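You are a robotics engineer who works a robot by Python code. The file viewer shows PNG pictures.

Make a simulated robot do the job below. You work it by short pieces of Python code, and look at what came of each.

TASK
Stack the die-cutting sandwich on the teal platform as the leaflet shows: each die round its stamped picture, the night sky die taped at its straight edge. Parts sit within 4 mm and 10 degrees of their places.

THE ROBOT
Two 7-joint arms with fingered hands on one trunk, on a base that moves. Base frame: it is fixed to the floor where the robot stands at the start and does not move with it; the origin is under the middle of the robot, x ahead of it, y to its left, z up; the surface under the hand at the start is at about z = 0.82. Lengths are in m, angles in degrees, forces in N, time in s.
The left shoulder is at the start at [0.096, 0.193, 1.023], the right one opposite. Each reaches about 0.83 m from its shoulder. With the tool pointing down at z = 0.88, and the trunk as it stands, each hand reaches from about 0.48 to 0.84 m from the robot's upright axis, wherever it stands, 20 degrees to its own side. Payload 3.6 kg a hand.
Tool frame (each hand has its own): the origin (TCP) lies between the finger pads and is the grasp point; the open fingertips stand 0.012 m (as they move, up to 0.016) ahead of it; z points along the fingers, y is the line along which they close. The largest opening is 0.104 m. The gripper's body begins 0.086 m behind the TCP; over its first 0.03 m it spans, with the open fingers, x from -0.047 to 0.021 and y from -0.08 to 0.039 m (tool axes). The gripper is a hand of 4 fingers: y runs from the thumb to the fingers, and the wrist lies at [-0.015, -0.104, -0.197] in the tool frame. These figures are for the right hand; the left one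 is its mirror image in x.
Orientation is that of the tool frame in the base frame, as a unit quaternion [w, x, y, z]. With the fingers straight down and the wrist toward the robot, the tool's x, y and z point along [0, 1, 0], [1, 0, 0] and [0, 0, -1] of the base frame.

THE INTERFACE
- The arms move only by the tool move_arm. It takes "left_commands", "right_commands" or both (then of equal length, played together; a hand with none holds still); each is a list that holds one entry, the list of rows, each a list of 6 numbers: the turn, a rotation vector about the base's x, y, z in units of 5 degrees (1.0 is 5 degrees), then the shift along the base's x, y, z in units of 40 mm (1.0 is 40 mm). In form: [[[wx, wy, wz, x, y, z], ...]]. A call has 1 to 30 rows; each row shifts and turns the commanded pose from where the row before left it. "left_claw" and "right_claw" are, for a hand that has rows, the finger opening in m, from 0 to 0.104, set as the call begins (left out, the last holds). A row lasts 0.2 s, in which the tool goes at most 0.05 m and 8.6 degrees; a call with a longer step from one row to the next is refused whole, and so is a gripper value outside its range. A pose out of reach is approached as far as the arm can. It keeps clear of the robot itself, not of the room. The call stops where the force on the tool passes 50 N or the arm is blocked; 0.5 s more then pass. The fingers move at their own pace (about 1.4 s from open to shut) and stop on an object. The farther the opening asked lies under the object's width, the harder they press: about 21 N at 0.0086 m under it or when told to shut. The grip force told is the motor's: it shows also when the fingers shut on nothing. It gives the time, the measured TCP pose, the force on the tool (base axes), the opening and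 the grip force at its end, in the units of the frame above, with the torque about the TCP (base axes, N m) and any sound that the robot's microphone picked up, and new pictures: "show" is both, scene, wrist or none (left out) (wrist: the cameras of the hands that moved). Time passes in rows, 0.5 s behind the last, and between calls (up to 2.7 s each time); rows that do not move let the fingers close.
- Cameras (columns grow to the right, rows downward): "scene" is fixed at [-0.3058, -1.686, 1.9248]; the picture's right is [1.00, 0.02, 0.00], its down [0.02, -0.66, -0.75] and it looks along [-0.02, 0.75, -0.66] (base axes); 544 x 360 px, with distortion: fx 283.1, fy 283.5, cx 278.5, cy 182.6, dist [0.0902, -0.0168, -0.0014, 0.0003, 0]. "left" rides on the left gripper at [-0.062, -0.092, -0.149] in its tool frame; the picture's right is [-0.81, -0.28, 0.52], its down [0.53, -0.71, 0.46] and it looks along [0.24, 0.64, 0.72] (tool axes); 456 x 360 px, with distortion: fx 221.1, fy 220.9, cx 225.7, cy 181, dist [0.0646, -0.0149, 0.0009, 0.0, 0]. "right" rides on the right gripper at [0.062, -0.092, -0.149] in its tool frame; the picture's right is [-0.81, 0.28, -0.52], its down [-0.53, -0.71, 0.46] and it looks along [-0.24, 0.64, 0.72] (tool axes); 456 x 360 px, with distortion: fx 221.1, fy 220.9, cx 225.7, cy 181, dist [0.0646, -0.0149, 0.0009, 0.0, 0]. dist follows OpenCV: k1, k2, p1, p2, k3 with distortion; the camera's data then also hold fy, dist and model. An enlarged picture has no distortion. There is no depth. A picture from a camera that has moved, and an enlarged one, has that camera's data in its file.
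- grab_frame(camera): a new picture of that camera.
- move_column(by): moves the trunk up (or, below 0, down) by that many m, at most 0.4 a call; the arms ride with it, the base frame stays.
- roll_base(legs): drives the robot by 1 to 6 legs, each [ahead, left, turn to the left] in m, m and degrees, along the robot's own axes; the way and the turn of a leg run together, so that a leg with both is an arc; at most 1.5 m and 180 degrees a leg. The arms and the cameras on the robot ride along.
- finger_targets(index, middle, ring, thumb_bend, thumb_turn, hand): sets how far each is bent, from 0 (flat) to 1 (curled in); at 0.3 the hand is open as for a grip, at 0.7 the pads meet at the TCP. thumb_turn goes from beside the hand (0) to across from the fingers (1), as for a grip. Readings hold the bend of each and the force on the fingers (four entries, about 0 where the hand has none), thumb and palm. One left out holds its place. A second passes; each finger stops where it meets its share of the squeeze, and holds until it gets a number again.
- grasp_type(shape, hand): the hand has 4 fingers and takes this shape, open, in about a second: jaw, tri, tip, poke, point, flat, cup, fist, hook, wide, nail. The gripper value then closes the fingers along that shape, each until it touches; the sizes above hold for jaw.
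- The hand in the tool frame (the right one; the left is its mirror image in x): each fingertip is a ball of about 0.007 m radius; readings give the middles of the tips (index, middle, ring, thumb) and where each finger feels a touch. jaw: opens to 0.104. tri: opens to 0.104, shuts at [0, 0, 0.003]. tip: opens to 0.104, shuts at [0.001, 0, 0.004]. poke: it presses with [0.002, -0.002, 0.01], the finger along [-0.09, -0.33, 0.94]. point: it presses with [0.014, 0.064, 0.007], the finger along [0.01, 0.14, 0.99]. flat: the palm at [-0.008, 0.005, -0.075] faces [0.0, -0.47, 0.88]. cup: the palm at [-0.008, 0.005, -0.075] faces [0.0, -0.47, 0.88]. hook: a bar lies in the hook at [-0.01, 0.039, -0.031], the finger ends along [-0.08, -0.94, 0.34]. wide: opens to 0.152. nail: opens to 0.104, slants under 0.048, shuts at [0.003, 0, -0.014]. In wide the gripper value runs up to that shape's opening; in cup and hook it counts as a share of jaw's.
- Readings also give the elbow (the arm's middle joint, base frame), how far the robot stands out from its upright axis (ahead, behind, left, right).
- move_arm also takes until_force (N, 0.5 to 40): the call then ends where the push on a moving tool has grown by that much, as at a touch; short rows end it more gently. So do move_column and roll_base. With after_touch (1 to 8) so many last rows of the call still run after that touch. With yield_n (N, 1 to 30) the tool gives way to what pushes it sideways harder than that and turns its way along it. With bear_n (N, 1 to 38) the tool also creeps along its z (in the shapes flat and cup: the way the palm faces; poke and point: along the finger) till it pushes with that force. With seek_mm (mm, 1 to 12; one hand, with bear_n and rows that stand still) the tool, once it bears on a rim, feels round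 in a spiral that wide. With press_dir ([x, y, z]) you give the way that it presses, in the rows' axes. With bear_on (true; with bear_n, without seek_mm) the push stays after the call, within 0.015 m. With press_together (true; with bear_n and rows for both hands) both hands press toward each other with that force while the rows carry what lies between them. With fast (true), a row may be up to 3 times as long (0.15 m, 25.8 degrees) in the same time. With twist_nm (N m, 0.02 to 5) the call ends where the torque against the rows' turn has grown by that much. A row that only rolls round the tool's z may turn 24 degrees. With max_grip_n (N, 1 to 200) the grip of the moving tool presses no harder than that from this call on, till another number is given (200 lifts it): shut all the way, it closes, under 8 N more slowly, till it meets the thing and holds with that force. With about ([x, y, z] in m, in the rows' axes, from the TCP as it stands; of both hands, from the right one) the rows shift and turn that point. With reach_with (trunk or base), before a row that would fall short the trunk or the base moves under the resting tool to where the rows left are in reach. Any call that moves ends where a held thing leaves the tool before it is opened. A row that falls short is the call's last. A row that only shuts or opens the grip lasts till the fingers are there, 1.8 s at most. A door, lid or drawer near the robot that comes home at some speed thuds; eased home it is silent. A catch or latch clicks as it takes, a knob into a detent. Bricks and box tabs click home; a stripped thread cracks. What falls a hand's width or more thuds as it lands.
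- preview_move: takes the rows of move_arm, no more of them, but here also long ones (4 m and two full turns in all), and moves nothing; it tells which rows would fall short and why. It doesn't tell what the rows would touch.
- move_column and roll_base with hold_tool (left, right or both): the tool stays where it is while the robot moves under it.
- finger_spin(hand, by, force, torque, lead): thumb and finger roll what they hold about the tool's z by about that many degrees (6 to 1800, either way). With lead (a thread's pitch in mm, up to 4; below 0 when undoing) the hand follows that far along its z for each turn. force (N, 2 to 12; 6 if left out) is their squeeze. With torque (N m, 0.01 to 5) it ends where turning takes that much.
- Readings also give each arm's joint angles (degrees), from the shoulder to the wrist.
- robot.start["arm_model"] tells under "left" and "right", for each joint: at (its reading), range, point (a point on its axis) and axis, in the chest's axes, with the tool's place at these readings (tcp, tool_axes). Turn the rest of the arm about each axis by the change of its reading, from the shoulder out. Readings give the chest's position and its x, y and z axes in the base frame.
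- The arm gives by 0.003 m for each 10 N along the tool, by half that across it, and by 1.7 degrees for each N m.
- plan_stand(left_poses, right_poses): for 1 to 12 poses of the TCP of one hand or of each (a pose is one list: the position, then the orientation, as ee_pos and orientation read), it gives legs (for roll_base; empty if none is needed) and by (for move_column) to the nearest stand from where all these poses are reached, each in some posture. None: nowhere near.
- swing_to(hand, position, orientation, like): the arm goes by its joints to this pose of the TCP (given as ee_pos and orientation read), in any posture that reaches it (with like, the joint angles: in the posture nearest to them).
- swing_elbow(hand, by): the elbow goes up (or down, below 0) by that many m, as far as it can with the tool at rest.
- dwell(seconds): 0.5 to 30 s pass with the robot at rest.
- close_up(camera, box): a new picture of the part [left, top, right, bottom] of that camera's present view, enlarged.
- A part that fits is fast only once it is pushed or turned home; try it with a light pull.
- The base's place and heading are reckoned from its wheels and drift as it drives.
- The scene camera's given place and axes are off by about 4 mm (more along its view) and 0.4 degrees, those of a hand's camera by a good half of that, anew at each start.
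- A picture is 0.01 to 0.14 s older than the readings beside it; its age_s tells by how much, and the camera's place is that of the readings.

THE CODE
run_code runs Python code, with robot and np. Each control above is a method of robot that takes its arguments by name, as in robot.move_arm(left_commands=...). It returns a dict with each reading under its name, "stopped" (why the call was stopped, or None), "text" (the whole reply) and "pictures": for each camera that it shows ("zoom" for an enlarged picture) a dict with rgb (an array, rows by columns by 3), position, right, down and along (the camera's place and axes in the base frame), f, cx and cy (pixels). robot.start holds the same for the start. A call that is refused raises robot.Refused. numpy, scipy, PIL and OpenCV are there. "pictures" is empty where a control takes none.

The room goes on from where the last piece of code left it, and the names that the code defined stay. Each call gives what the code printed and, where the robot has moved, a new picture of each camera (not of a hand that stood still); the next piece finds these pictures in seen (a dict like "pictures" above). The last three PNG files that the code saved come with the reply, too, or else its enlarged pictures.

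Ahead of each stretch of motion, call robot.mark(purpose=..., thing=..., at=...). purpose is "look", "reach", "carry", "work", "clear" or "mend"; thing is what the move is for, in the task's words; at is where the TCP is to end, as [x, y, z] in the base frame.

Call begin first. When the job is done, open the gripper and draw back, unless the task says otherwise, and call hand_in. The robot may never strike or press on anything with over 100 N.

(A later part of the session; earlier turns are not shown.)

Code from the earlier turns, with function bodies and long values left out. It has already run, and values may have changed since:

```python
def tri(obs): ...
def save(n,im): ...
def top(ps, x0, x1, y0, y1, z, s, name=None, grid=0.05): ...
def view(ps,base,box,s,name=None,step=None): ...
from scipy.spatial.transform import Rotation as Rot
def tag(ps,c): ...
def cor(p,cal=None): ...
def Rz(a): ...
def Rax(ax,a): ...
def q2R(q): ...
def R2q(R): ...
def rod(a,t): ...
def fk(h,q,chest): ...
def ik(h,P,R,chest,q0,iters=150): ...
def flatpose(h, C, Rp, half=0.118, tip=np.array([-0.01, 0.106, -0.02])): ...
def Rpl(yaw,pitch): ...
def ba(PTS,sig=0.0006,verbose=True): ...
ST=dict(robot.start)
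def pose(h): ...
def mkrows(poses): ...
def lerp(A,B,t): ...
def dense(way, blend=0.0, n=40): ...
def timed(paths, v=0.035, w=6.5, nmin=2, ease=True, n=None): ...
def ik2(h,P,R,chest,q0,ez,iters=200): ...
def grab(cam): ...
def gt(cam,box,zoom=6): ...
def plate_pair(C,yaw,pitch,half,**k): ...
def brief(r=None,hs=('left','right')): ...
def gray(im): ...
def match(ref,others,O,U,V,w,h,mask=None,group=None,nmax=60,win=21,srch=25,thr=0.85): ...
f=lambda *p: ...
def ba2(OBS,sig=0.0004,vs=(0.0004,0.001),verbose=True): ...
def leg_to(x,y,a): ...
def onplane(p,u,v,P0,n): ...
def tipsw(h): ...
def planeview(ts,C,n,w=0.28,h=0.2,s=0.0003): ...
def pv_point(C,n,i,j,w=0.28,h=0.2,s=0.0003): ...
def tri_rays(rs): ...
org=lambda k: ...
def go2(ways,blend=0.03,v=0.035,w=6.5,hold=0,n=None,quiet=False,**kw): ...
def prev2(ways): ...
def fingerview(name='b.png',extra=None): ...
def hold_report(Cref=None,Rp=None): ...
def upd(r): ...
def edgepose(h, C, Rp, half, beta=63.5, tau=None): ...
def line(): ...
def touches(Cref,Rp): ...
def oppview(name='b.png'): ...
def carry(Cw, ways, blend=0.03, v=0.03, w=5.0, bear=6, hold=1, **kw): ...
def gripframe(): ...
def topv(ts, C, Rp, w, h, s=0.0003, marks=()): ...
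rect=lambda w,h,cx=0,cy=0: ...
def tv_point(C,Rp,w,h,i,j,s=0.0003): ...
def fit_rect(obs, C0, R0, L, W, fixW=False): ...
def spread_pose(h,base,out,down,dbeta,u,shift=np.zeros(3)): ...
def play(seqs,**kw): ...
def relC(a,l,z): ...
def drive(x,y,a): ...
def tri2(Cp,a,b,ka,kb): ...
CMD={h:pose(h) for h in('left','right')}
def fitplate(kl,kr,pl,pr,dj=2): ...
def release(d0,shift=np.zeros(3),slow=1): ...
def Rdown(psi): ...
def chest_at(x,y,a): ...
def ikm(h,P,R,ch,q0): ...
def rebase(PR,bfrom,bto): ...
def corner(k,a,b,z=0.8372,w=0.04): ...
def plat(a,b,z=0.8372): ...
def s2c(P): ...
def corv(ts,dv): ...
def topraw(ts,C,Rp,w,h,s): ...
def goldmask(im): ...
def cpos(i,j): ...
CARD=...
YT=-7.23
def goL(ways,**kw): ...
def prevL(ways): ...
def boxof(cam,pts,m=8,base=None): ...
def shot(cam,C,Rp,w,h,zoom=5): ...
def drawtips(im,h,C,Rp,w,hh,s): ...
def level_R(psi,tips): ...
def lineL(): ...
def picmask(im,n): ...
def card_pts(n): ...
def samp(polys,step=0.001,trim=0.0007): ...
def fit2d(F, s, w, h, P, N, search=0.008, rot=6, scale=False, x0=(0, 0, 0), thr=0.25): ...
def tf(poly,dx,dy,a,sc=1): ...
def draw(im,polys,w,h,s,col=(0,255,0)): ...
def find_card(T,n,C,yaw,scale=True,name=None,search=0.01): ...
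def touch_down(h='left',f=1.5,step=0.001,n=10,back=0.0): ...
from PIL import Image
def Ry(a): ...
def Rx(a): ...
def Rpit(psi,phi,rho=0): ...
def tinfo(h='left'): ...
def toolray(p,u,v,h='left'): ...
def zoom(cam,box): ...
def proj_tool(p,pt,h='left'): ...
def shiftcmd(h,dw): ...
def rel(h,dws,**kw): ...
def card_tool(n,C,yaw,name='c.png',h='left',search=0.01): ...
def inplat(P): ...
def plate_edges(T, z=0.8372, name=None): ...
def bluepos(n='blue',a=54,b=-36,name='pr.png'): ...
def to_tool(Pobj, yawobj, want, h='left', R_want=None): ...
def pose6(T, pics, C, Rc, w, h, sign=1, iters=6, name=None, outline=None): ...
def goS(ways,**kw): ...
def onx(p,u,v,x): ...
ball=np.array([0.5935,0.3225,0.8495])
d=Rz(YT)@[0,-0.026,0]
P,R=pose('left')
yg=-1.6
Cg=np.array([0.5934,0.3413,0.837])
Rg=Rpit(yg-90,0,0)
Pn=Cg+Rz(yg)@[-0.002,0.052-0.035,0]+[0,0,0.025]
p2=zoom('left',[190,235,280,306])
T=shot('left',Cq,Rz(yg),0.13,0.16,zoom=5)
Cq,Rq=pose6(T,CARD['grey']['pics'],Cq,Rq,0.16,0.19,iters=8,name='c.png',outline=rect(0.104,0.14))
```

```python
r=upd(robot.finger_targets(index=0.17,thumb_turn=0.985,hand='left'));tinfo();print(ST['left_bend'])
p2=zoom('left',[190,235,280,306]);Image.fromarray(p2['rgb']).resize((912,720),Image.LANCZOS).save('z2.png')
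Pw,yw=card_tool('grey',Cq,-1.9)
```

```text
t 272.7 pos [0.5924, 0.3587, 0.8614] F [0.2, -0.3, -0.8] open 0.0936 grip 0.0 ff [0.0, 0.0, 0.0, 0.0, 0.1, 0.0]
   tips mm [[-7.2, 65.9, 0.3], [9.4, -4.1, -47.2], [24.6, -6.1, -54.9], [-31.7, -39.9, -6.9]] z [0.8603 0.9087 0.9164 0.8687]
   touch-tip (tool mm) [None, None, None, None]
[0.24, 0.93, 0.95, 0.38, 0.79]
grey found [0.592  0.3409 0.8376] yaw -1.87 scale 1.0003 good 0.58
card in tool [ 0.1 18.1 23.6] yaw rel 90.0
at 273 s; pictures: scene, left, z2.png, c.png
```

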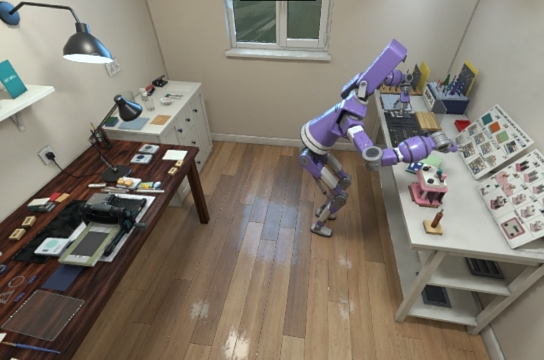

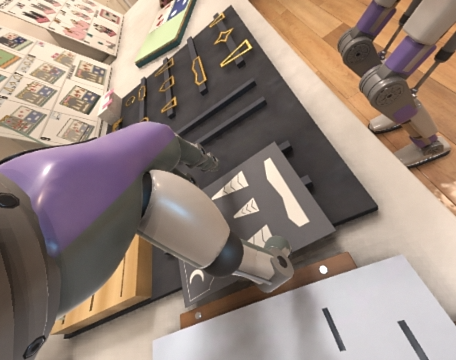

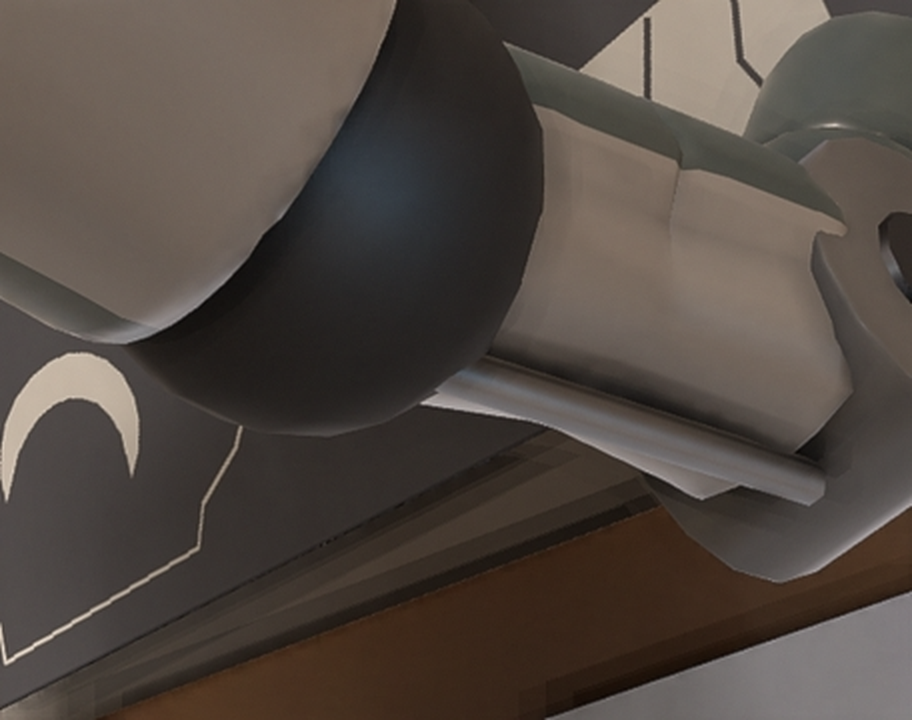

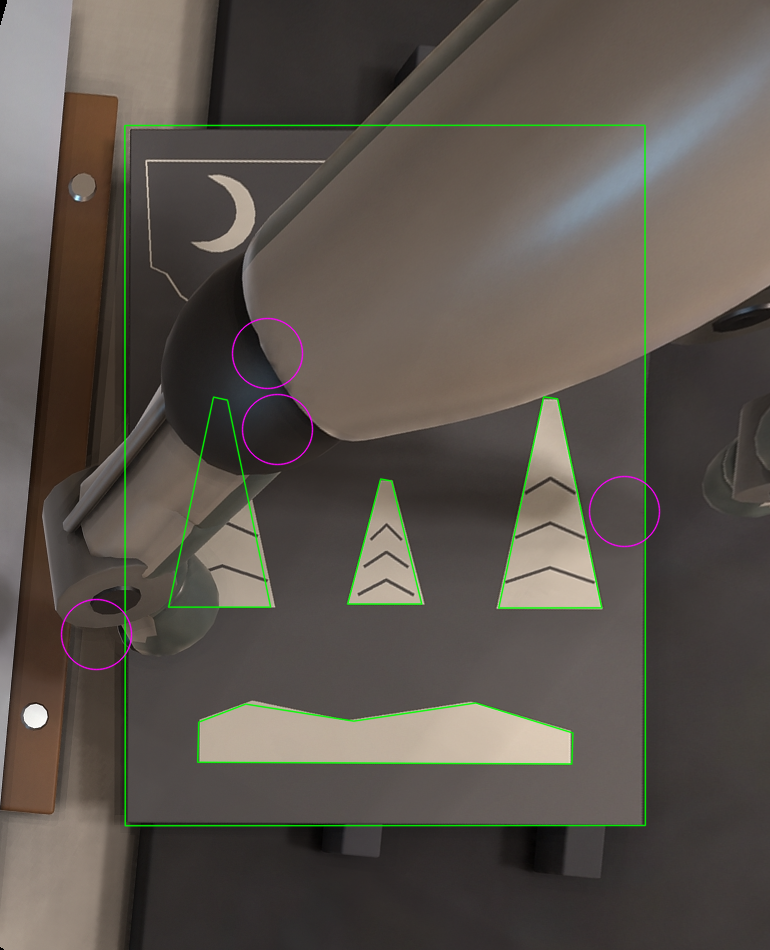

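```python
r=upd(robot.finger_targets(thumb_turn=1.0,hand='left'));tinfo();print(ST['left_bend'])
p2=zoom('left',[190,235,280,306]);Image.fromarray(p2['rgb']).resize((912,720),Image.LANCZOS).save('z2.png')
```

```text
t 274.0 pos [0.5924, 0.3587, 0.8614] F [0.1, -0.1, -0.8] open 0.1038 grip 0.2 ff [0.0, 0.0, 0.0, 0.0, 0.0, 0.0]
   tips mm [[-8.4, 76.3, -7.0], [9.4, -4.1, -47.2], [24.6, -6.1, -54.9], [-35.3, -39.1, -6.6]] z [0.8675 0.9087 0.9164 0.8684]
   touch-tip (tool mm) [None, None, None, None]
[0.16, 0.93, 0.95, 0.37, 0.85]
at 274 s; pictures: scene, left, z2.png
```

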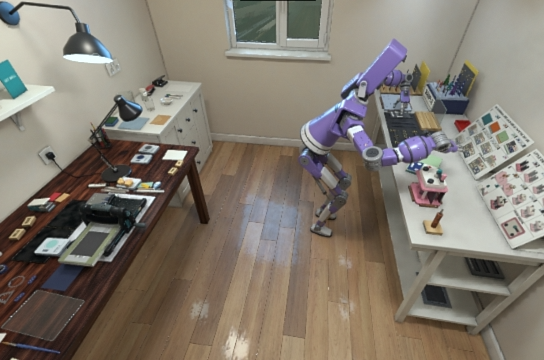

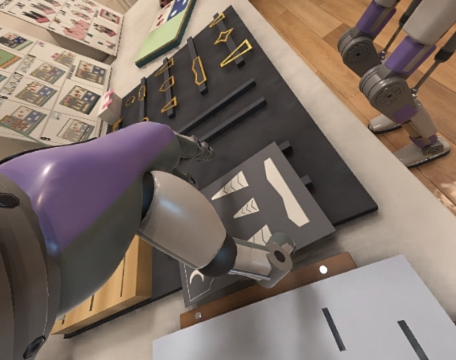

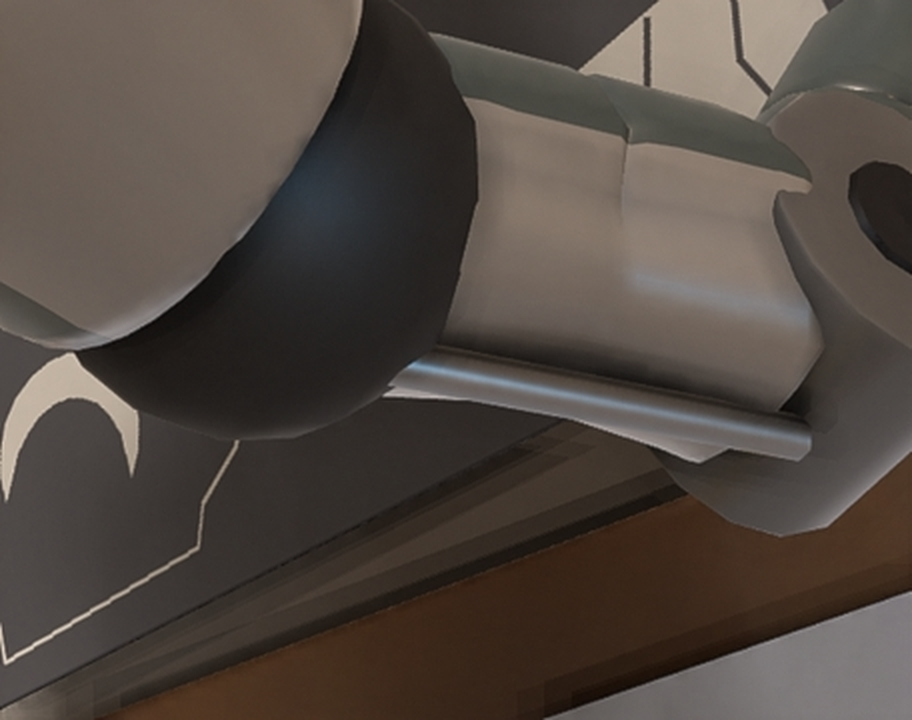

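```python
Cg=Pw.copy();yg=yw
tg=to_tool(Pw,yw,[-0.0353,0.0172,0.0055],R_want=Rpit(yg-90,0,0))
robot.mark(purpose='mend',thing='grey card',at=list(map(float,tg[0]-[0,0,0.005])))
r=goS([(tg[0]+[0,0,0.012],tg[1]),tg],blend=0.01,n=5);tinfo()
Pw,yw=card_tool('grey',Cg,yg)
p2=zoom('left',[240,215,330,286]);Image.fromarray(p2['rgb']).resize((912,720),Image.LANCZOS).save('z2.png')
```

```text
left rows 5 err mm [ 1.3  0.5 -1.9] deg [ 0.68 -0.36 -0.31]
t 275.5 pos [0.6286, 0.3571, 0.8418] F [0.0, 0.5, 0.4] open 0.1017 grip 0.0 ff [0.2, 0.0, 0.1, 0.0, 0.0, 0.0]
   tips mm [[-8.4, 76.3, -7.0], [9.4, -4.1, -47.2], [24.6, -6.1, -54.9], [-18.7, -39.4, -4.4]] z [0.8488 0.889  0.8968 0.8461]
   touch-tip (tool mm) [None, None, None, None]
grey found [0.5928 0.3413 0.8379] yaw -1.92 scale 1.0018 good 0.73
card in tool [-35.3  17.1   3.8] yaw rel 90.0
at 275 s; pictures: scene, left, c.png, z2.png
```

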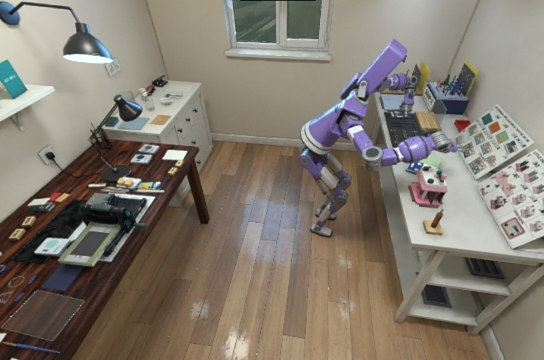

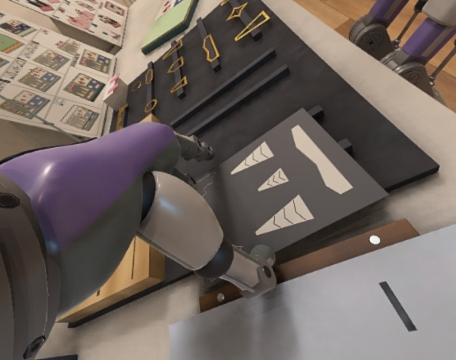

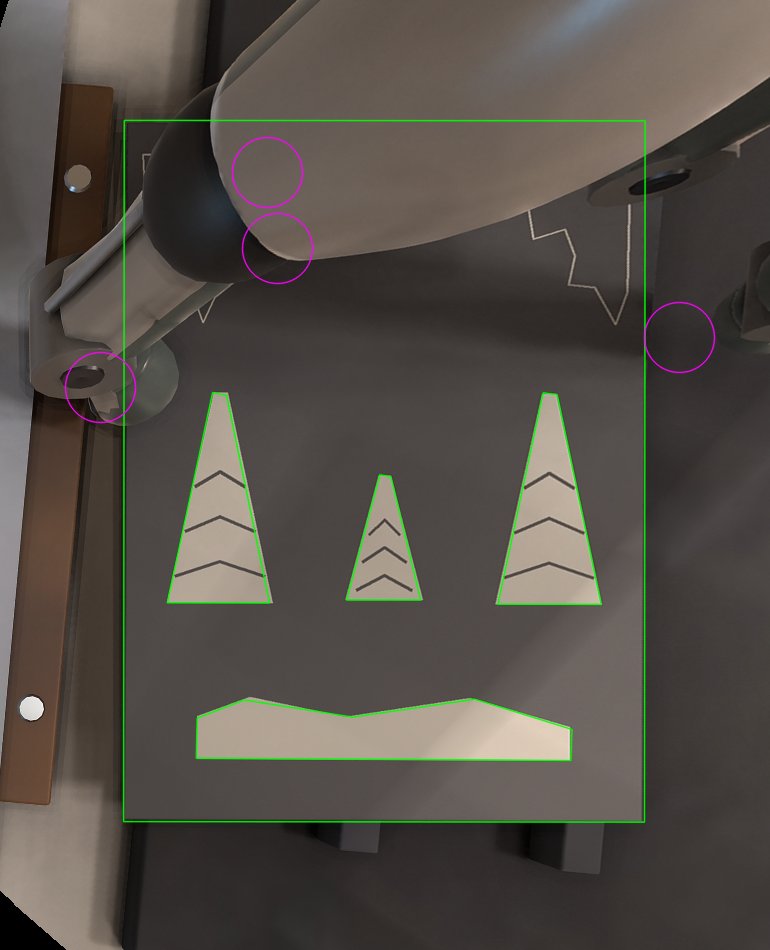

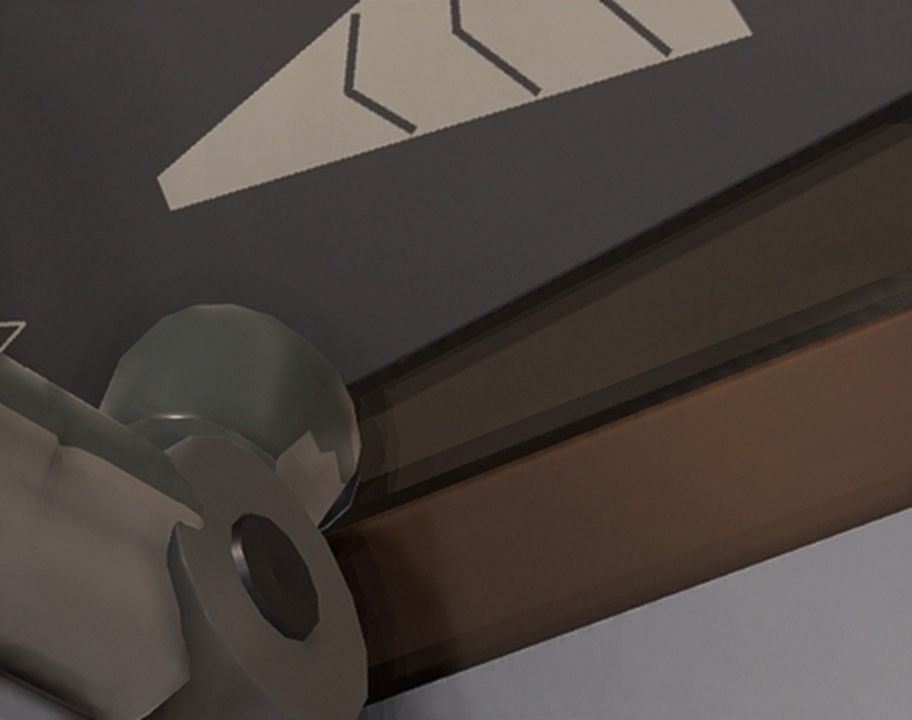

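```python
P,R=pose('left')
rel('left',[R@[-0.003,-0.0002,0]+[0,0,0.00005]]*10);tinfo();print(ST['left_bend'])
Pw,yw=card_tool('grey',Cg,yg)
```

```text
t 278.0 pos [0.5978, 0.3616, 0.8432] F [-0.7, 0.5, -1.0] open 0.1021 grip 0.1 ff [0.1, 0.1, 0.0, 0.1, 0.0, 0.0]
   tips mm [[-8.4, 76.3, -7.0], [9.4, -4.1, -47.2], [24.6, -6.1, -54.9], [-21.6, -39.7, -4.0]] z [0.8502 0.8904 0.8982 0.8471]
   touch-tip (tool mm) [None, None, None, None]
[0.16, 0.93, 0.95, 0.36, 0.87]
grey found [0.5926 0.3401 0.8379] yaw -1.75 scale 1.0019 good 0.69
card in tool [-4.6 21.6  5.3] yaw rel 90.0
at 278 s; pictures: scene, left, c.png
```

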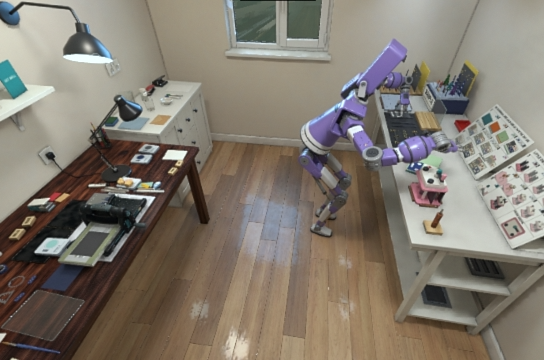

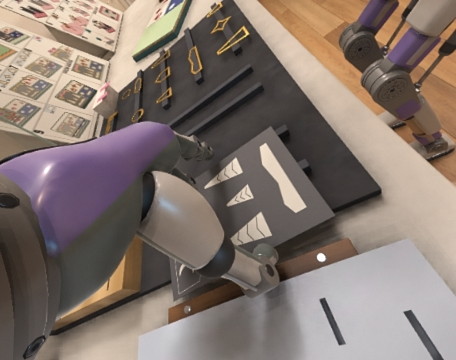

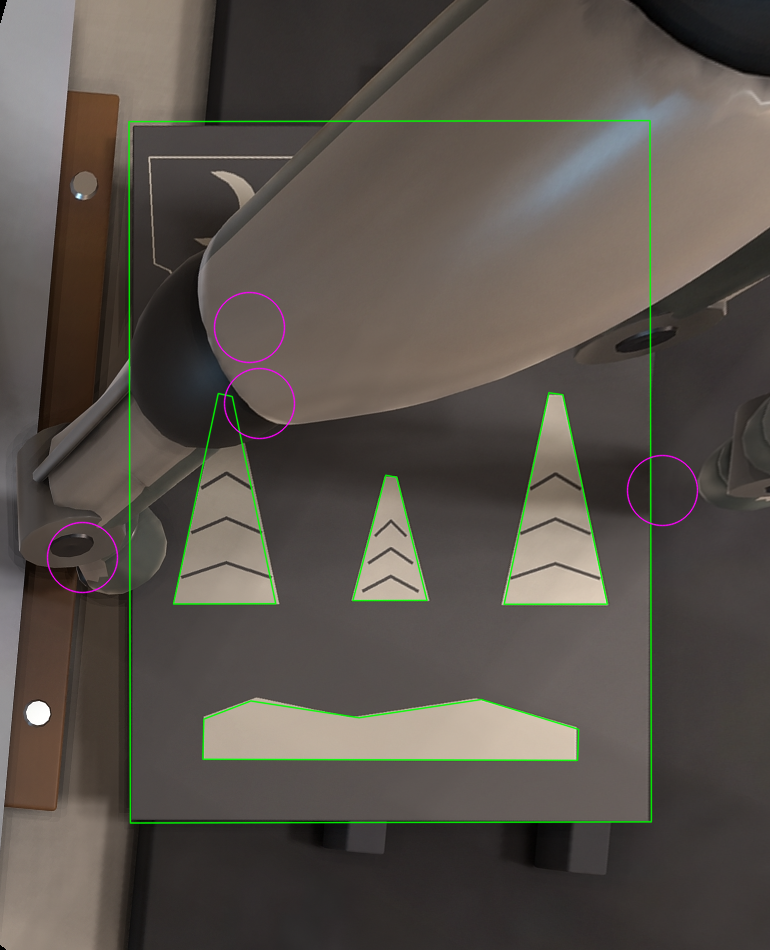

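```python
Cg=Pw.copy();yg=yw;Rc=Rz(yg)
TH=np.array([-0.021,-0.0396,-0.0042])
def thumb_pose(Wpt,Rn,h='left'):
    P,R=pose(h);Pn=Wpt-Rn@TH
    return (CMD[h][0]+(Pn-P),Rn@R.T@CMD[h][1])
Rn=Rpit(yg-96.5,0,0)
W0=Cg+Rc@[0.0,0.052+0.006,0.0070]
tg=thumb_pose(W0,Rn)
robot.mark(purpose='mend',thing='grey card',at=list(map(float,tg[0]+Rc@[0,-0.03,0])))
r=goS([tg],n=4);tinfo()
Pw,yw=card_tool('grey',Cg,yg);print('thumb rel card',np.round((tipsw('left')[3]-Pw)@Rz(yw)*1000,1))
```

```text
left rows 4 err mm [ 1.8  0.9 -1.3] deg [ 0.3  -0.29 -0.09]
t 279.3 pos [0.6108, 0.3548, 0.8403] F [-0.3, -0.1, -0.2] open 0.1017 grip 0.1 ff [0.1, 0.0, 0.1, 0.1, 0.0, 0.1]
   tips mm [[-8.4, 76.3, -7.0], [9.4, -4.1, -47.2], [24.6, -6.1, -54.9], [-17.4, -39.1, -4.4]] z [0.8478 0.8875 0.8951 0.8445]
   touch-tip (tool mm) [None, None, None, None]
grey found [0.5936 0.3411 0.8379] yaw -1.80 scale 0.9998 good 0.71
card in tool [-15.1  16.    2.6] yaw rel 96.5
thumb rel card [ 3.9 55.1  6.6]
at 279 s; pictures: scene, left, c.png
```

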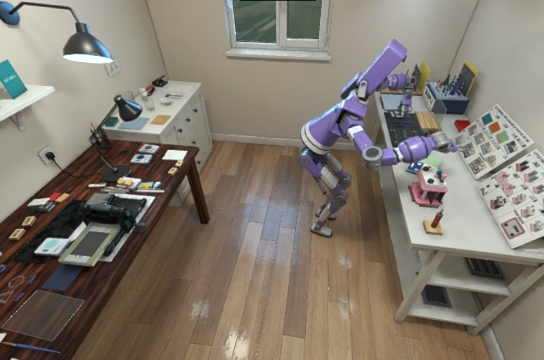

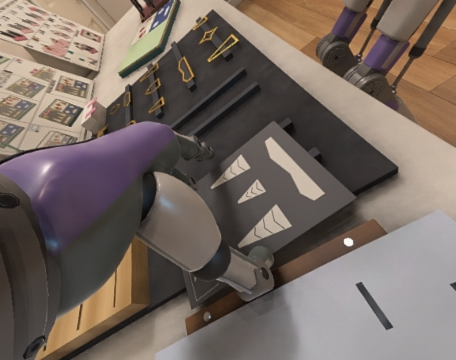

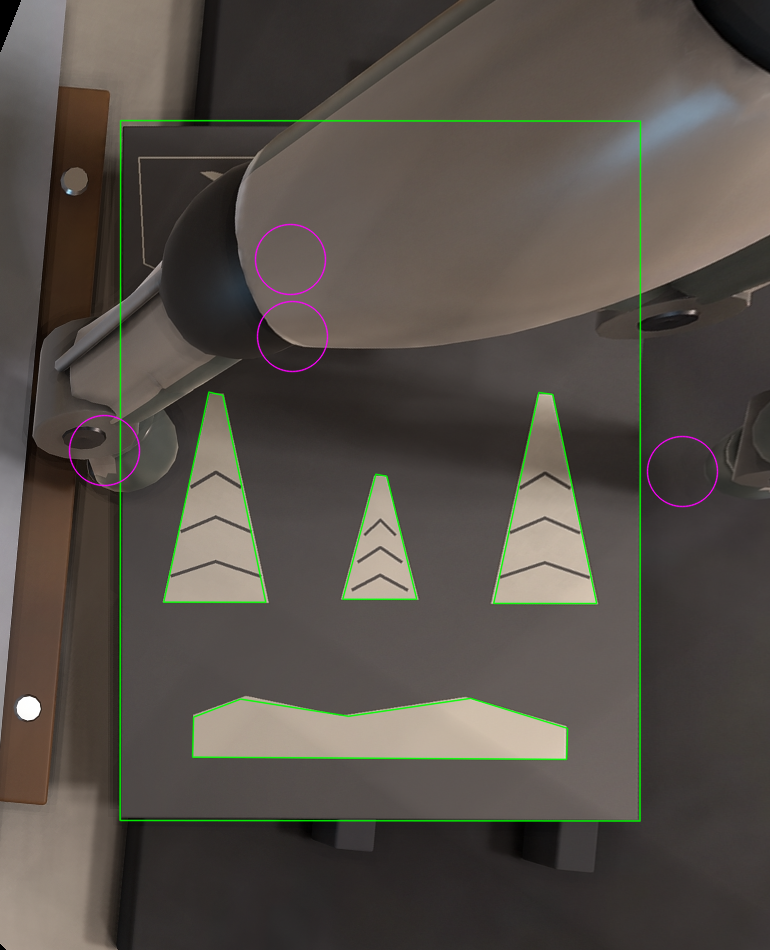

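```python
d=Rc@[-0.001,-0.029,0]
rel('left',[d*f for f in(0.06,0.1,0.16,0.2,0.2,0.18,0.1)]);tinfo()
Cq=Cg+Rc@[0,-0.026,0]
T=shot('left',Cq,Rz(yg),0.15,0.17,zoom=5)
Pw,yw=card_tool('grey',Cq,yg,search=0.012);print('thumb rel card',np.round((tipsw('left')[3]-Pw)@Rz(yw)*1000,1),'index',np.round((tipsw('left')[0]-Pw)@Rz(yw)*1000,1))
```

```text
t 281.1 pos [0.6076, 0.325, 0.8386] F [-0.2, 0.5, -0.5] open 0.1019 grip 0.2 ff [0.0, 0.0, 0.0, 0.0, 0.0, 0.0]
   tips mm [[-8.4, 76.3, -7.0], [9.4, -4.1, -47.2], [24.6, -6.1, -54.9], [-18.3, -40.6, -4.2]] z [0.8459 0.8858 0.8934 0.8427]
   touch-tip (tool mm) [None, None, None, None]
grey found [0.5958 0.3141 0.839 ] yaw 3.69 scale 1.0073 good 0.70
card in tool [-10.1  12.5  -0.3] yaw rel 102.0
thumb rel card [ 3.  53.7  3.7] index [-11.5 -62.7   7. ]
at 281 s; pictures: scene, left, c.png
```

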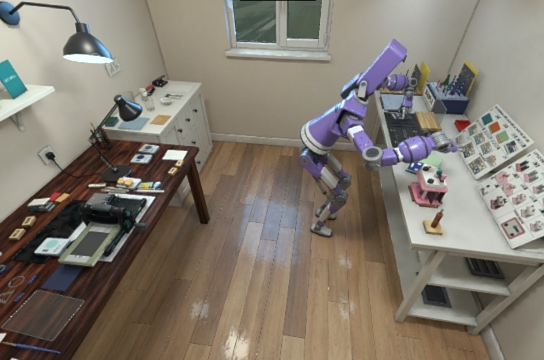

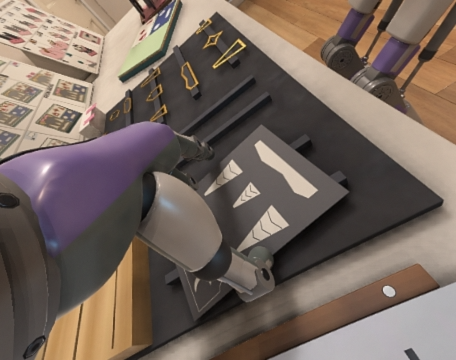

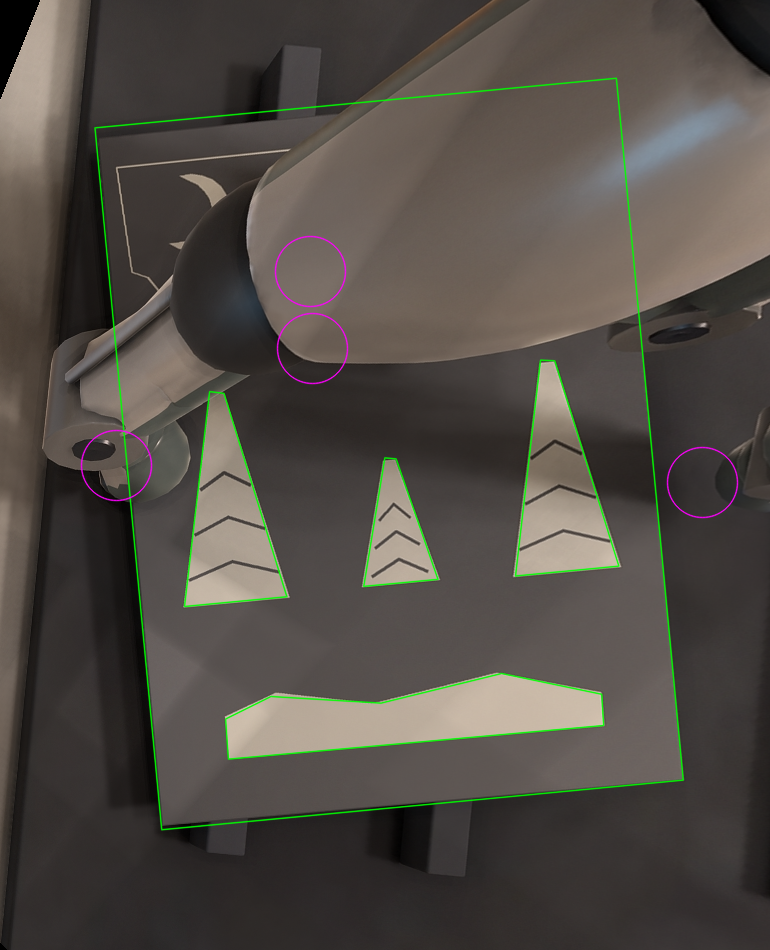

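```python
def grey6(C,Rc,name='c.png',h='left'):
    T=shot(h,C,Rc,0.13,0.16,zoom=5)
    C,Rc=pose6(T,CARD['grey']['pics'],C,Rc,0.16,0.19,iters=8,name=name,outline=rect(0.104,0.14))
    print('thumb rel card',np.round((tipsw('left')[3]-C)@Rc*1000,1),'index',np.round((tipsw('left')[0]-C)@Rc*1000,1),'middle',np.round((tipsw('left')[1]-C)@Rc*1000,1))
    print('left edge z %.4f right edge z %.4f'%((C+Rc@[0,0.052,0])[2],(C+Rc@[0,-0.052,0])[2]));return C,Rc
Cq,Rq=grey6(Pw,Rz(yw)@Rx(-3))
```

```text
pose [0.5958 0.314  0.8389] ypr [ 3.68  0.14 -0.08] good 0.95
thumb rel card [ 3.  53.7  3.9] index [-11.5 -62.7   6.9] middle [22.6 12.4 47. ]
left edge z 0.8388 right edge z 0.8390
at 281 s; pictures: c.png
```

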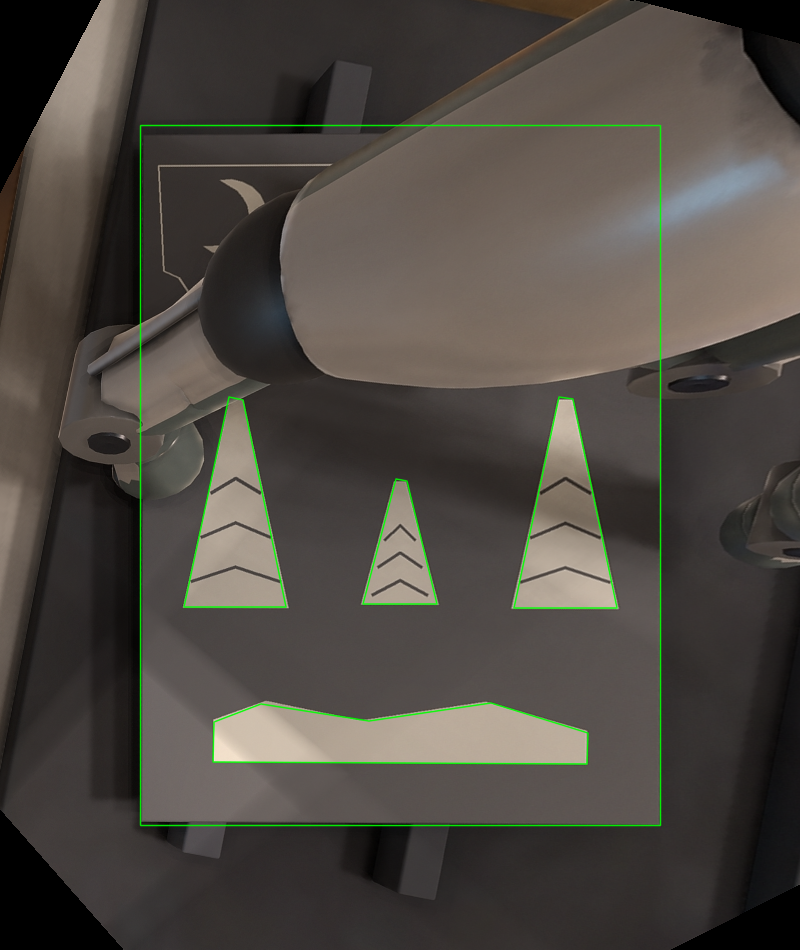

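```python
P,R=pose('left');TH=np.array([-0.0188,-0.040,-0.0042]);Wt=P+R@TH
psi_now=np.degrees(np.arctan2(R[1,1],R[0,1]));print(psi_now)
Rn=Rpit(psi_now+6.8,5.0,0)
tg=thumb_pose(Wt+Rq@[-0.002,0.0005,0.0005],Rn)
robot.mark(purpose='reach',thing='grey card',at=list(map(float,tg[0])))
r=goS([tg],n=5,max_grip_n=5);tinfo()
Cq,Rq=grey6(Cq,Rq)
```

```text
-98.26087497274351
left rows 5 err mm [ 0.8  0.9 -2.2] deg [ 0.72 -0.06 -0.25]
t 282.5 pos [0.6109, 0.3285, 0.8363] F [-0.2, -0.5, 0.3] open 0.1019 grip 0.1 ff [0.0, 0.0, 0.0, 0.1, 0.0, 0.0]
   tips mm [[-9.4, 76.2, -5.9], [9.4, -4.1, -47.2], [24.6, -6.1, -54.9], [-29.1, -38.8, -6.2]] z [0.8352 0.8836 0.8914 0.8461]
   touch-tip (tool mm) [None, None, None, None]
pose [0.5967 0.3139 0.8371] ypr [3.8  0.05 0.41] good 0.86
thumb rel card [-10.2  54.3   8.6] index [ -1.4 -61.6  -1.5] middle [24.6 12.8 46.5]
left edge z 0.8375 right edge z 0.8367
at 282 s; pictures: scene, left, c.png
```

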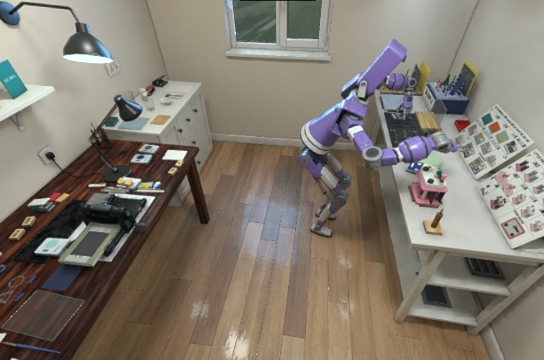

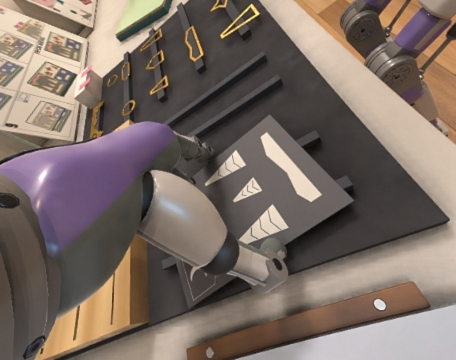

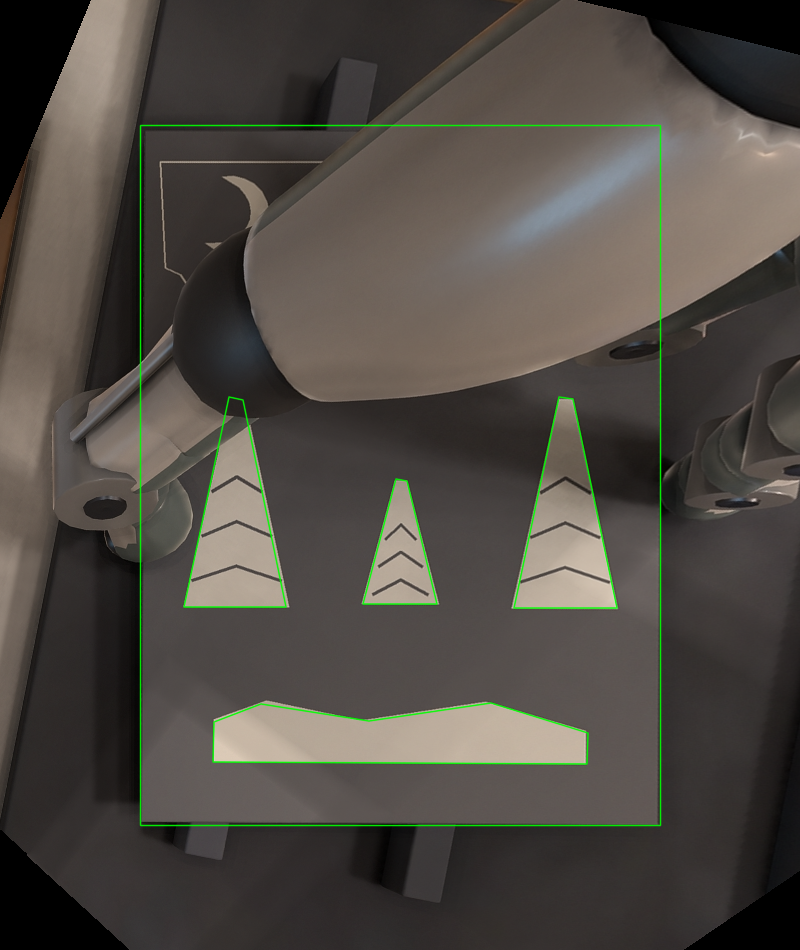

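```python
P,R=pose('left');CMD['left']=(P,R)
yg=3.8;Cg=Cq.copy();Rc=Rz(yg)
Rn=Rpit(yg-90,3.5,5);Pn=Cg-Rn@[0.001,0.0135,0.026]
robot.mark(purpose='mend',thing='grey card',at=list(map(float,Pn)))
r=goS([(P+Rc@[0,0.002,0.004],R),(P+Rc@[0,0.002,0.018],R),(Pn,Rn)],blend=0.004,n=6,max_grip_n=20)
assert pose('left')[0][2]>0.857
r=upd(robot.grasp_type(shape='jaw',hand='left'));tinfo()
r=upd(robot.finger_targets(index=0.19,middle=0.205,ring=0.1,hand='left'));tinfo();print(ST['left_bend'])
r=upd(robot.finger_targets(thumb_bend=0.39,hand='left'));tinfo();print(ST['left_bend'])
Pw,yw=card_tool('grey',Cg,yg)
```

```text
left rows 6 err mm [ 0.2 -0.6  0.4] deg [ 0.02 -0.39  0.01]
t 285.2 pos [0.5933, 0.3246, 0.8624] F [0.4, 0.1, 0.5] open 0.0952 grip 0.0 ff [0.0, 0.1, 0.0, 0.0, 0.1, 0.0]
   tips mm [[-5.2, 57.2, 2.5], [11.0, 52.5, 5.4], [27.0, 50.9, 1.4], [-0.4, -59.0, 1.7]] z [0.856  0.8548 0.8603 0.8643]
   touch-tip (tool mm) [None, None, None, None]
t 286.4 pos [0.5933, 0.3246, 0.8624] F [0.0, 0.5, 1.1] open 0.1132 grip 0.0 ff [0.0, 0.0, 0.1, 0.0, 0.0, 0.0]
   tips mm [[-6.7, 68.1, -0.9], [10.9, 77.4, 1.2], [30.9, 85.8, -14.2], [0.2, -60.2, 0.9]] z [0.8585 0.8575 0.874  0.8652]
   touch-tip (tool mm) [None, None, None, None]
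[0.22, 0.2, 0.1, 0.34, 0.99]
t 287.3 pos [0.5933, 0.3246, 0.8624] F [0.5, -0.3, -0.2] open 0.1156 grip 0.1 ff [0.0, 0.1, 0.0, 0.0, 0.0, 0.0]
   tips mm [[-8.0, 74.0, -4.8], [10.9, 77.4, 1.2], [30.9, 85.8, -14.2], [-1.1, -56.4, 1.3]] z [0.8619 0.8575 0.874  0.8645]
   touch-tip (tool mm) [None, None, None, None]
[0.19, 0.2, 0.1, 0.33, 1.0]
grey found [0.5966 0.3141 0.837 ] yaw 3.82 scale 0.9992 good 0.70
card in tool [ 0.4 12.3 24.9] yaw rel 90.1
at 287 s; pictures: scene, left, c.png
```

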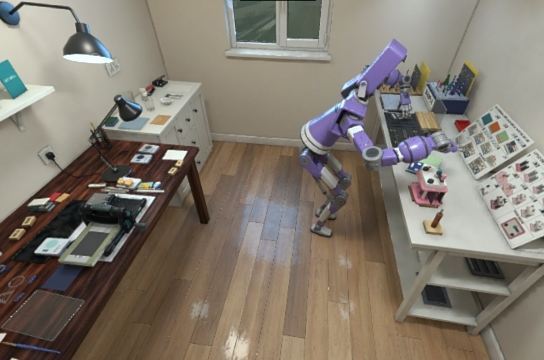

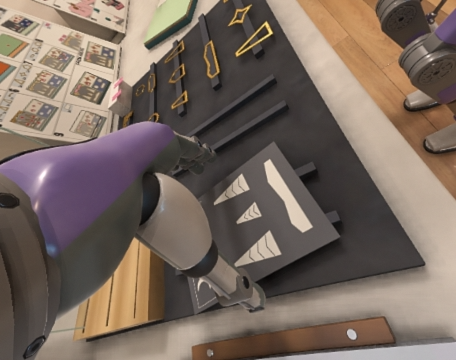

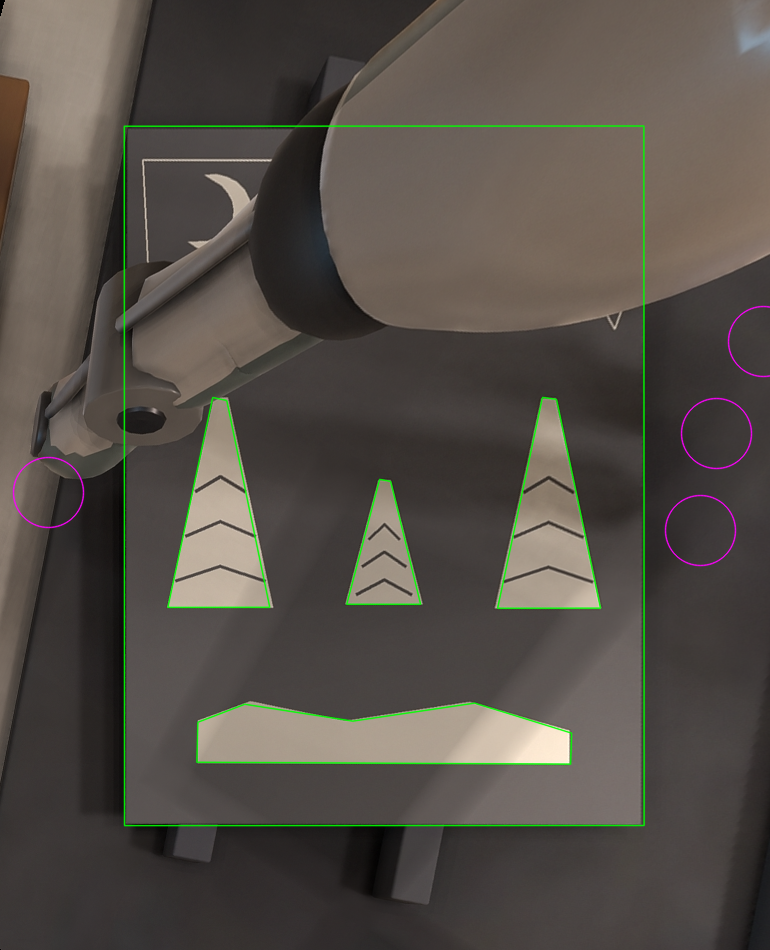

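```python
r=upd(robot.finger_targets(index=0.215,middle=0.245,thumb_bend=0.39,hand='left'));tinfo();print(ST['left_bend'])
r=upd(robot.dwell(seconds=0.8));tinfo();print(ST['left_bend'])
```

```text
t 288.2 pos [0.5933, 0.3246, 0.8624] F [-0.3, -0.3, 0.0] open 0.1124 grip 0.1 ff [0.1, 0.0, 0.0, 0.0, 0.0, 0.0]
   tips mm [[-7.4, 70.8, -3.4], [11.0, 68.9, 1.9], [30.9, 85.8, -14.2], [-1.1, -56.4, 1.3]] z [0.8608 0.8573 0.874  0.8645]
   touch-tip (tool mm) [None, None, None, None]
[0.21, 0.24, 0.1, 0.33, 1.0]
t 289.0 pos [0.5933, 0.3246, 0.8624] F [0.4, 0.1, -0.3] open 0.113 grip 0.0 ff [0.1, 0.1, 0.0, 0.1, 0.1, 0.0]
   tips mm [[-7.4, 70.8, -3.4], [11.0, 68.9, 1.9], [30.9, 85.8, -14.2], [-0.7, -57.2, 1.9]] z [0.8608 0.8573 0.874  0.8639]
   touch-tip (tool mm) [None, None, None, None]
[0.21, 0.24, 0.1, 0.33, 0.99]
at 289 s; pictures: scene
```

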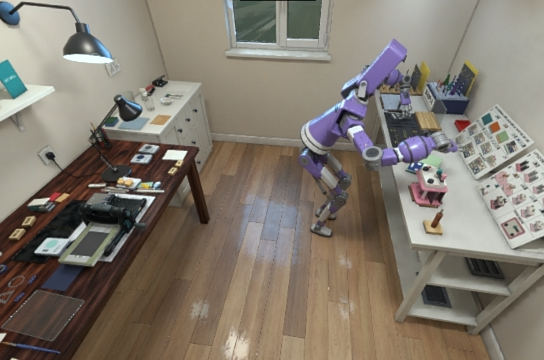

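```python
Cg=Pw.copy();yg=yw;Rc=Rz(yg)
Rn=Rpit(yg-90,-0.6,7)
tg=to_tool(Pw,yw,[0.0005,0.0066,0.0035],R_want=Rn)
robot.mark(purpose='reach',thing='grey card',at=list(map(float,tg[0])))
r=goS([(tg[0]+[0,0,0.012],tg[1]),tg],blend=0.005,n=6,max_grip_n=4);tinfo()
Cq,Rq=grey6(Cg,Rc)
im=topv(shot('left',[0.59,0.38,0.8285],Rc,0.12,0.16,zoom=5),[0.597,0.37,0.8285],Rc,0.1,0.16,0.0002);drawtips(im,'left',np.array([0.597,0.37,0.8285]),Rc,0.1,0.16,0.0002);save('t.png',im)
```

```text
left rows 6 err mm [-1.  -1.3  1. ] deg [-0.21  0.08  0.07]
t 290.7 pos [0.5936, 0.3203, 0.8426] F [-0.4, -0.3, 0.5] open 0.1132 grip 0.1 ff [0.0, 0.0, 0.0, 0.1, 0.1, 0.0]
   tips mm [[-6.5, 67.9, -0.7], [11.0, 68.9, 1.9], [30.9, 85.8, -14.2], [-0.3, -60.0, 0.7]] z [0.8435 0.843  0.8615 0.841 ]
   touch-tip (tool mm) [None, None, None, None]
pose [0.5962 0.314  0.8377] ypr [ 3.98 -0.12  0.23] good 0.83
thumb rel card [-2.4 66.5  3.1] index [ -8.7 -61.4   6.1] middle [  9.  -62.4   5.5]
left edge z 0.8379 right edge z 0.8375
at 291 s; pictures: scene, left, c.png, t.png
```

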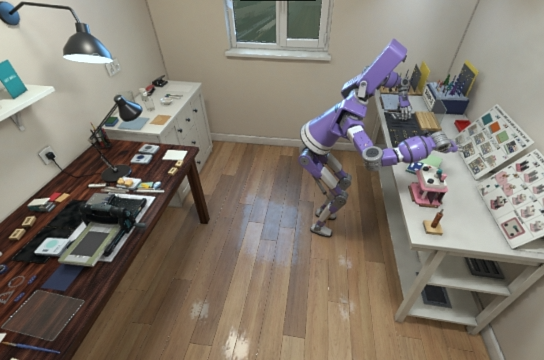

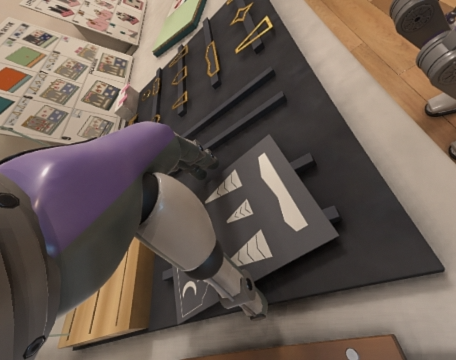

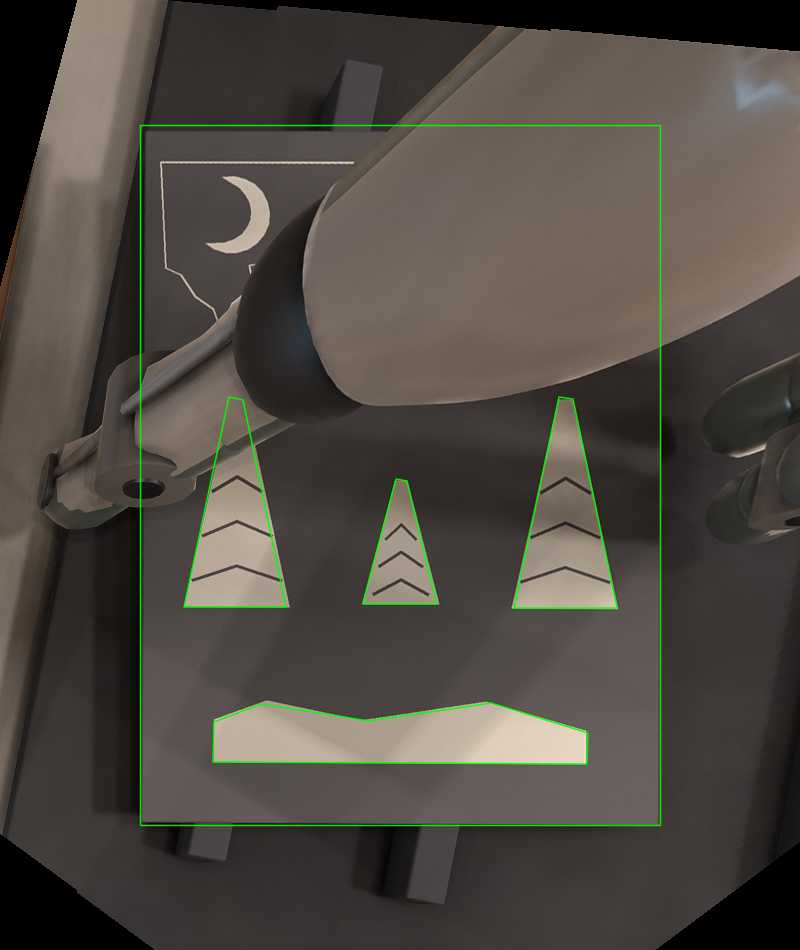

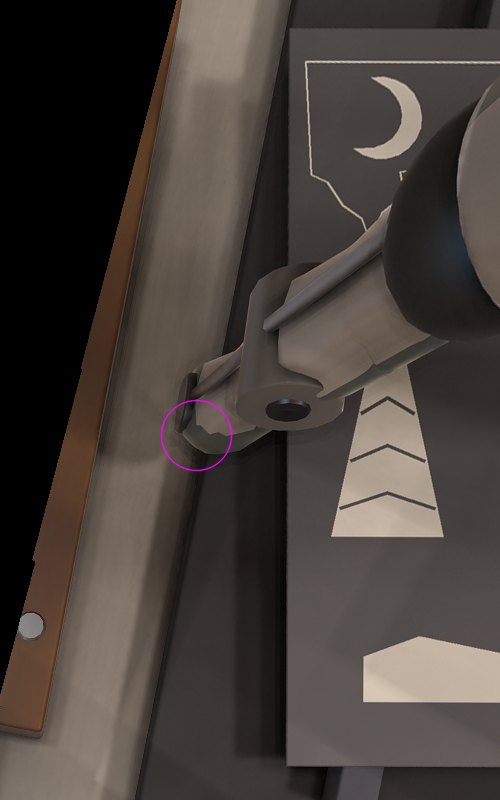

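```python
def rot_about(h,Wpt,axis,deg,dw=(0,0,0)):
    Q=Rot.from_rotvec(np.array(axis)*np.radians(deg)).as_matrix();P,R=pose(h)
    return (CMD[h][0]+(Wpt+Q@(P-Wpt)-P)+np.array(dw),Q@CMD[h][1])
Wf=tipsw('left')[:2].mean(0)
tg=rot_about('left',Wf,Rc[:,0],0.6,[0,0,-0.0052])
r=goS([tg],n=3);tinfo()
r=upd(robot.finger_targets(index=0.24,middle=0.258,thumb_bend=0.56,hand='left'));tinfo();print(ST['left_bend'])
Cq,Rq=grey6(Cg,Rc)
```

```text
left rows 3 err mm [0.8 1.1 0.1] deg [-0.45  0.05 -0.03]
t 291.8 pos [0.5954, 0.3227, 0.8372] F [0.6, -0.3, -0.4] open 0.1161 grip 0.1 ff [0.1, 0.1, 0.1, 0.1, 0.1, 0.1]
   tips mm [[-6.5, 67.9, -0.7], [11.0, 68.9, 1.9], [30.9, 85.8, -14.2], [-1.1, -62.1, 0.4]] z [0.8377 0.8372 0.8556 0.8362]
   touch-tip (tool mm) [None, None, None, None]
t 293.0 pos [0.5954, 0.3227, 0.8376] F [1.3, -0.3, 1.3] open 0.1033 grip 0.9 ff [1.0, 0.0, 0.0, 0.1, 2.0, 0.0]
   tips mm [[-7.3, 63.1, 0.4], [10.5, 68.4, 2.6], [30.9, 85.8, -14.2], [-4.1, -56.0, 1.1]] z [0.8366 0.8365 0.8557 0.8358]
   touch-tip (tool mm) [[0.0, -6.7, 0.2], None, None, [1.1, 3.0, 5.8]]
[0.27, 0.25, 0.1, 0.33, 0.96]
pose [0.5952 0.3155 0.838 ] ypr [ 4.12 -0.08  0.57] good 0.82
thumb rel card [-3.  63.1 -2.8] index [ -6.7 -55.9  -0.8] middle [ 11.2 -61.3  -0.9]
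left edge z 0.8385 right edge z 0.8375
at 293 s; pictures: scene, left, c.png
```

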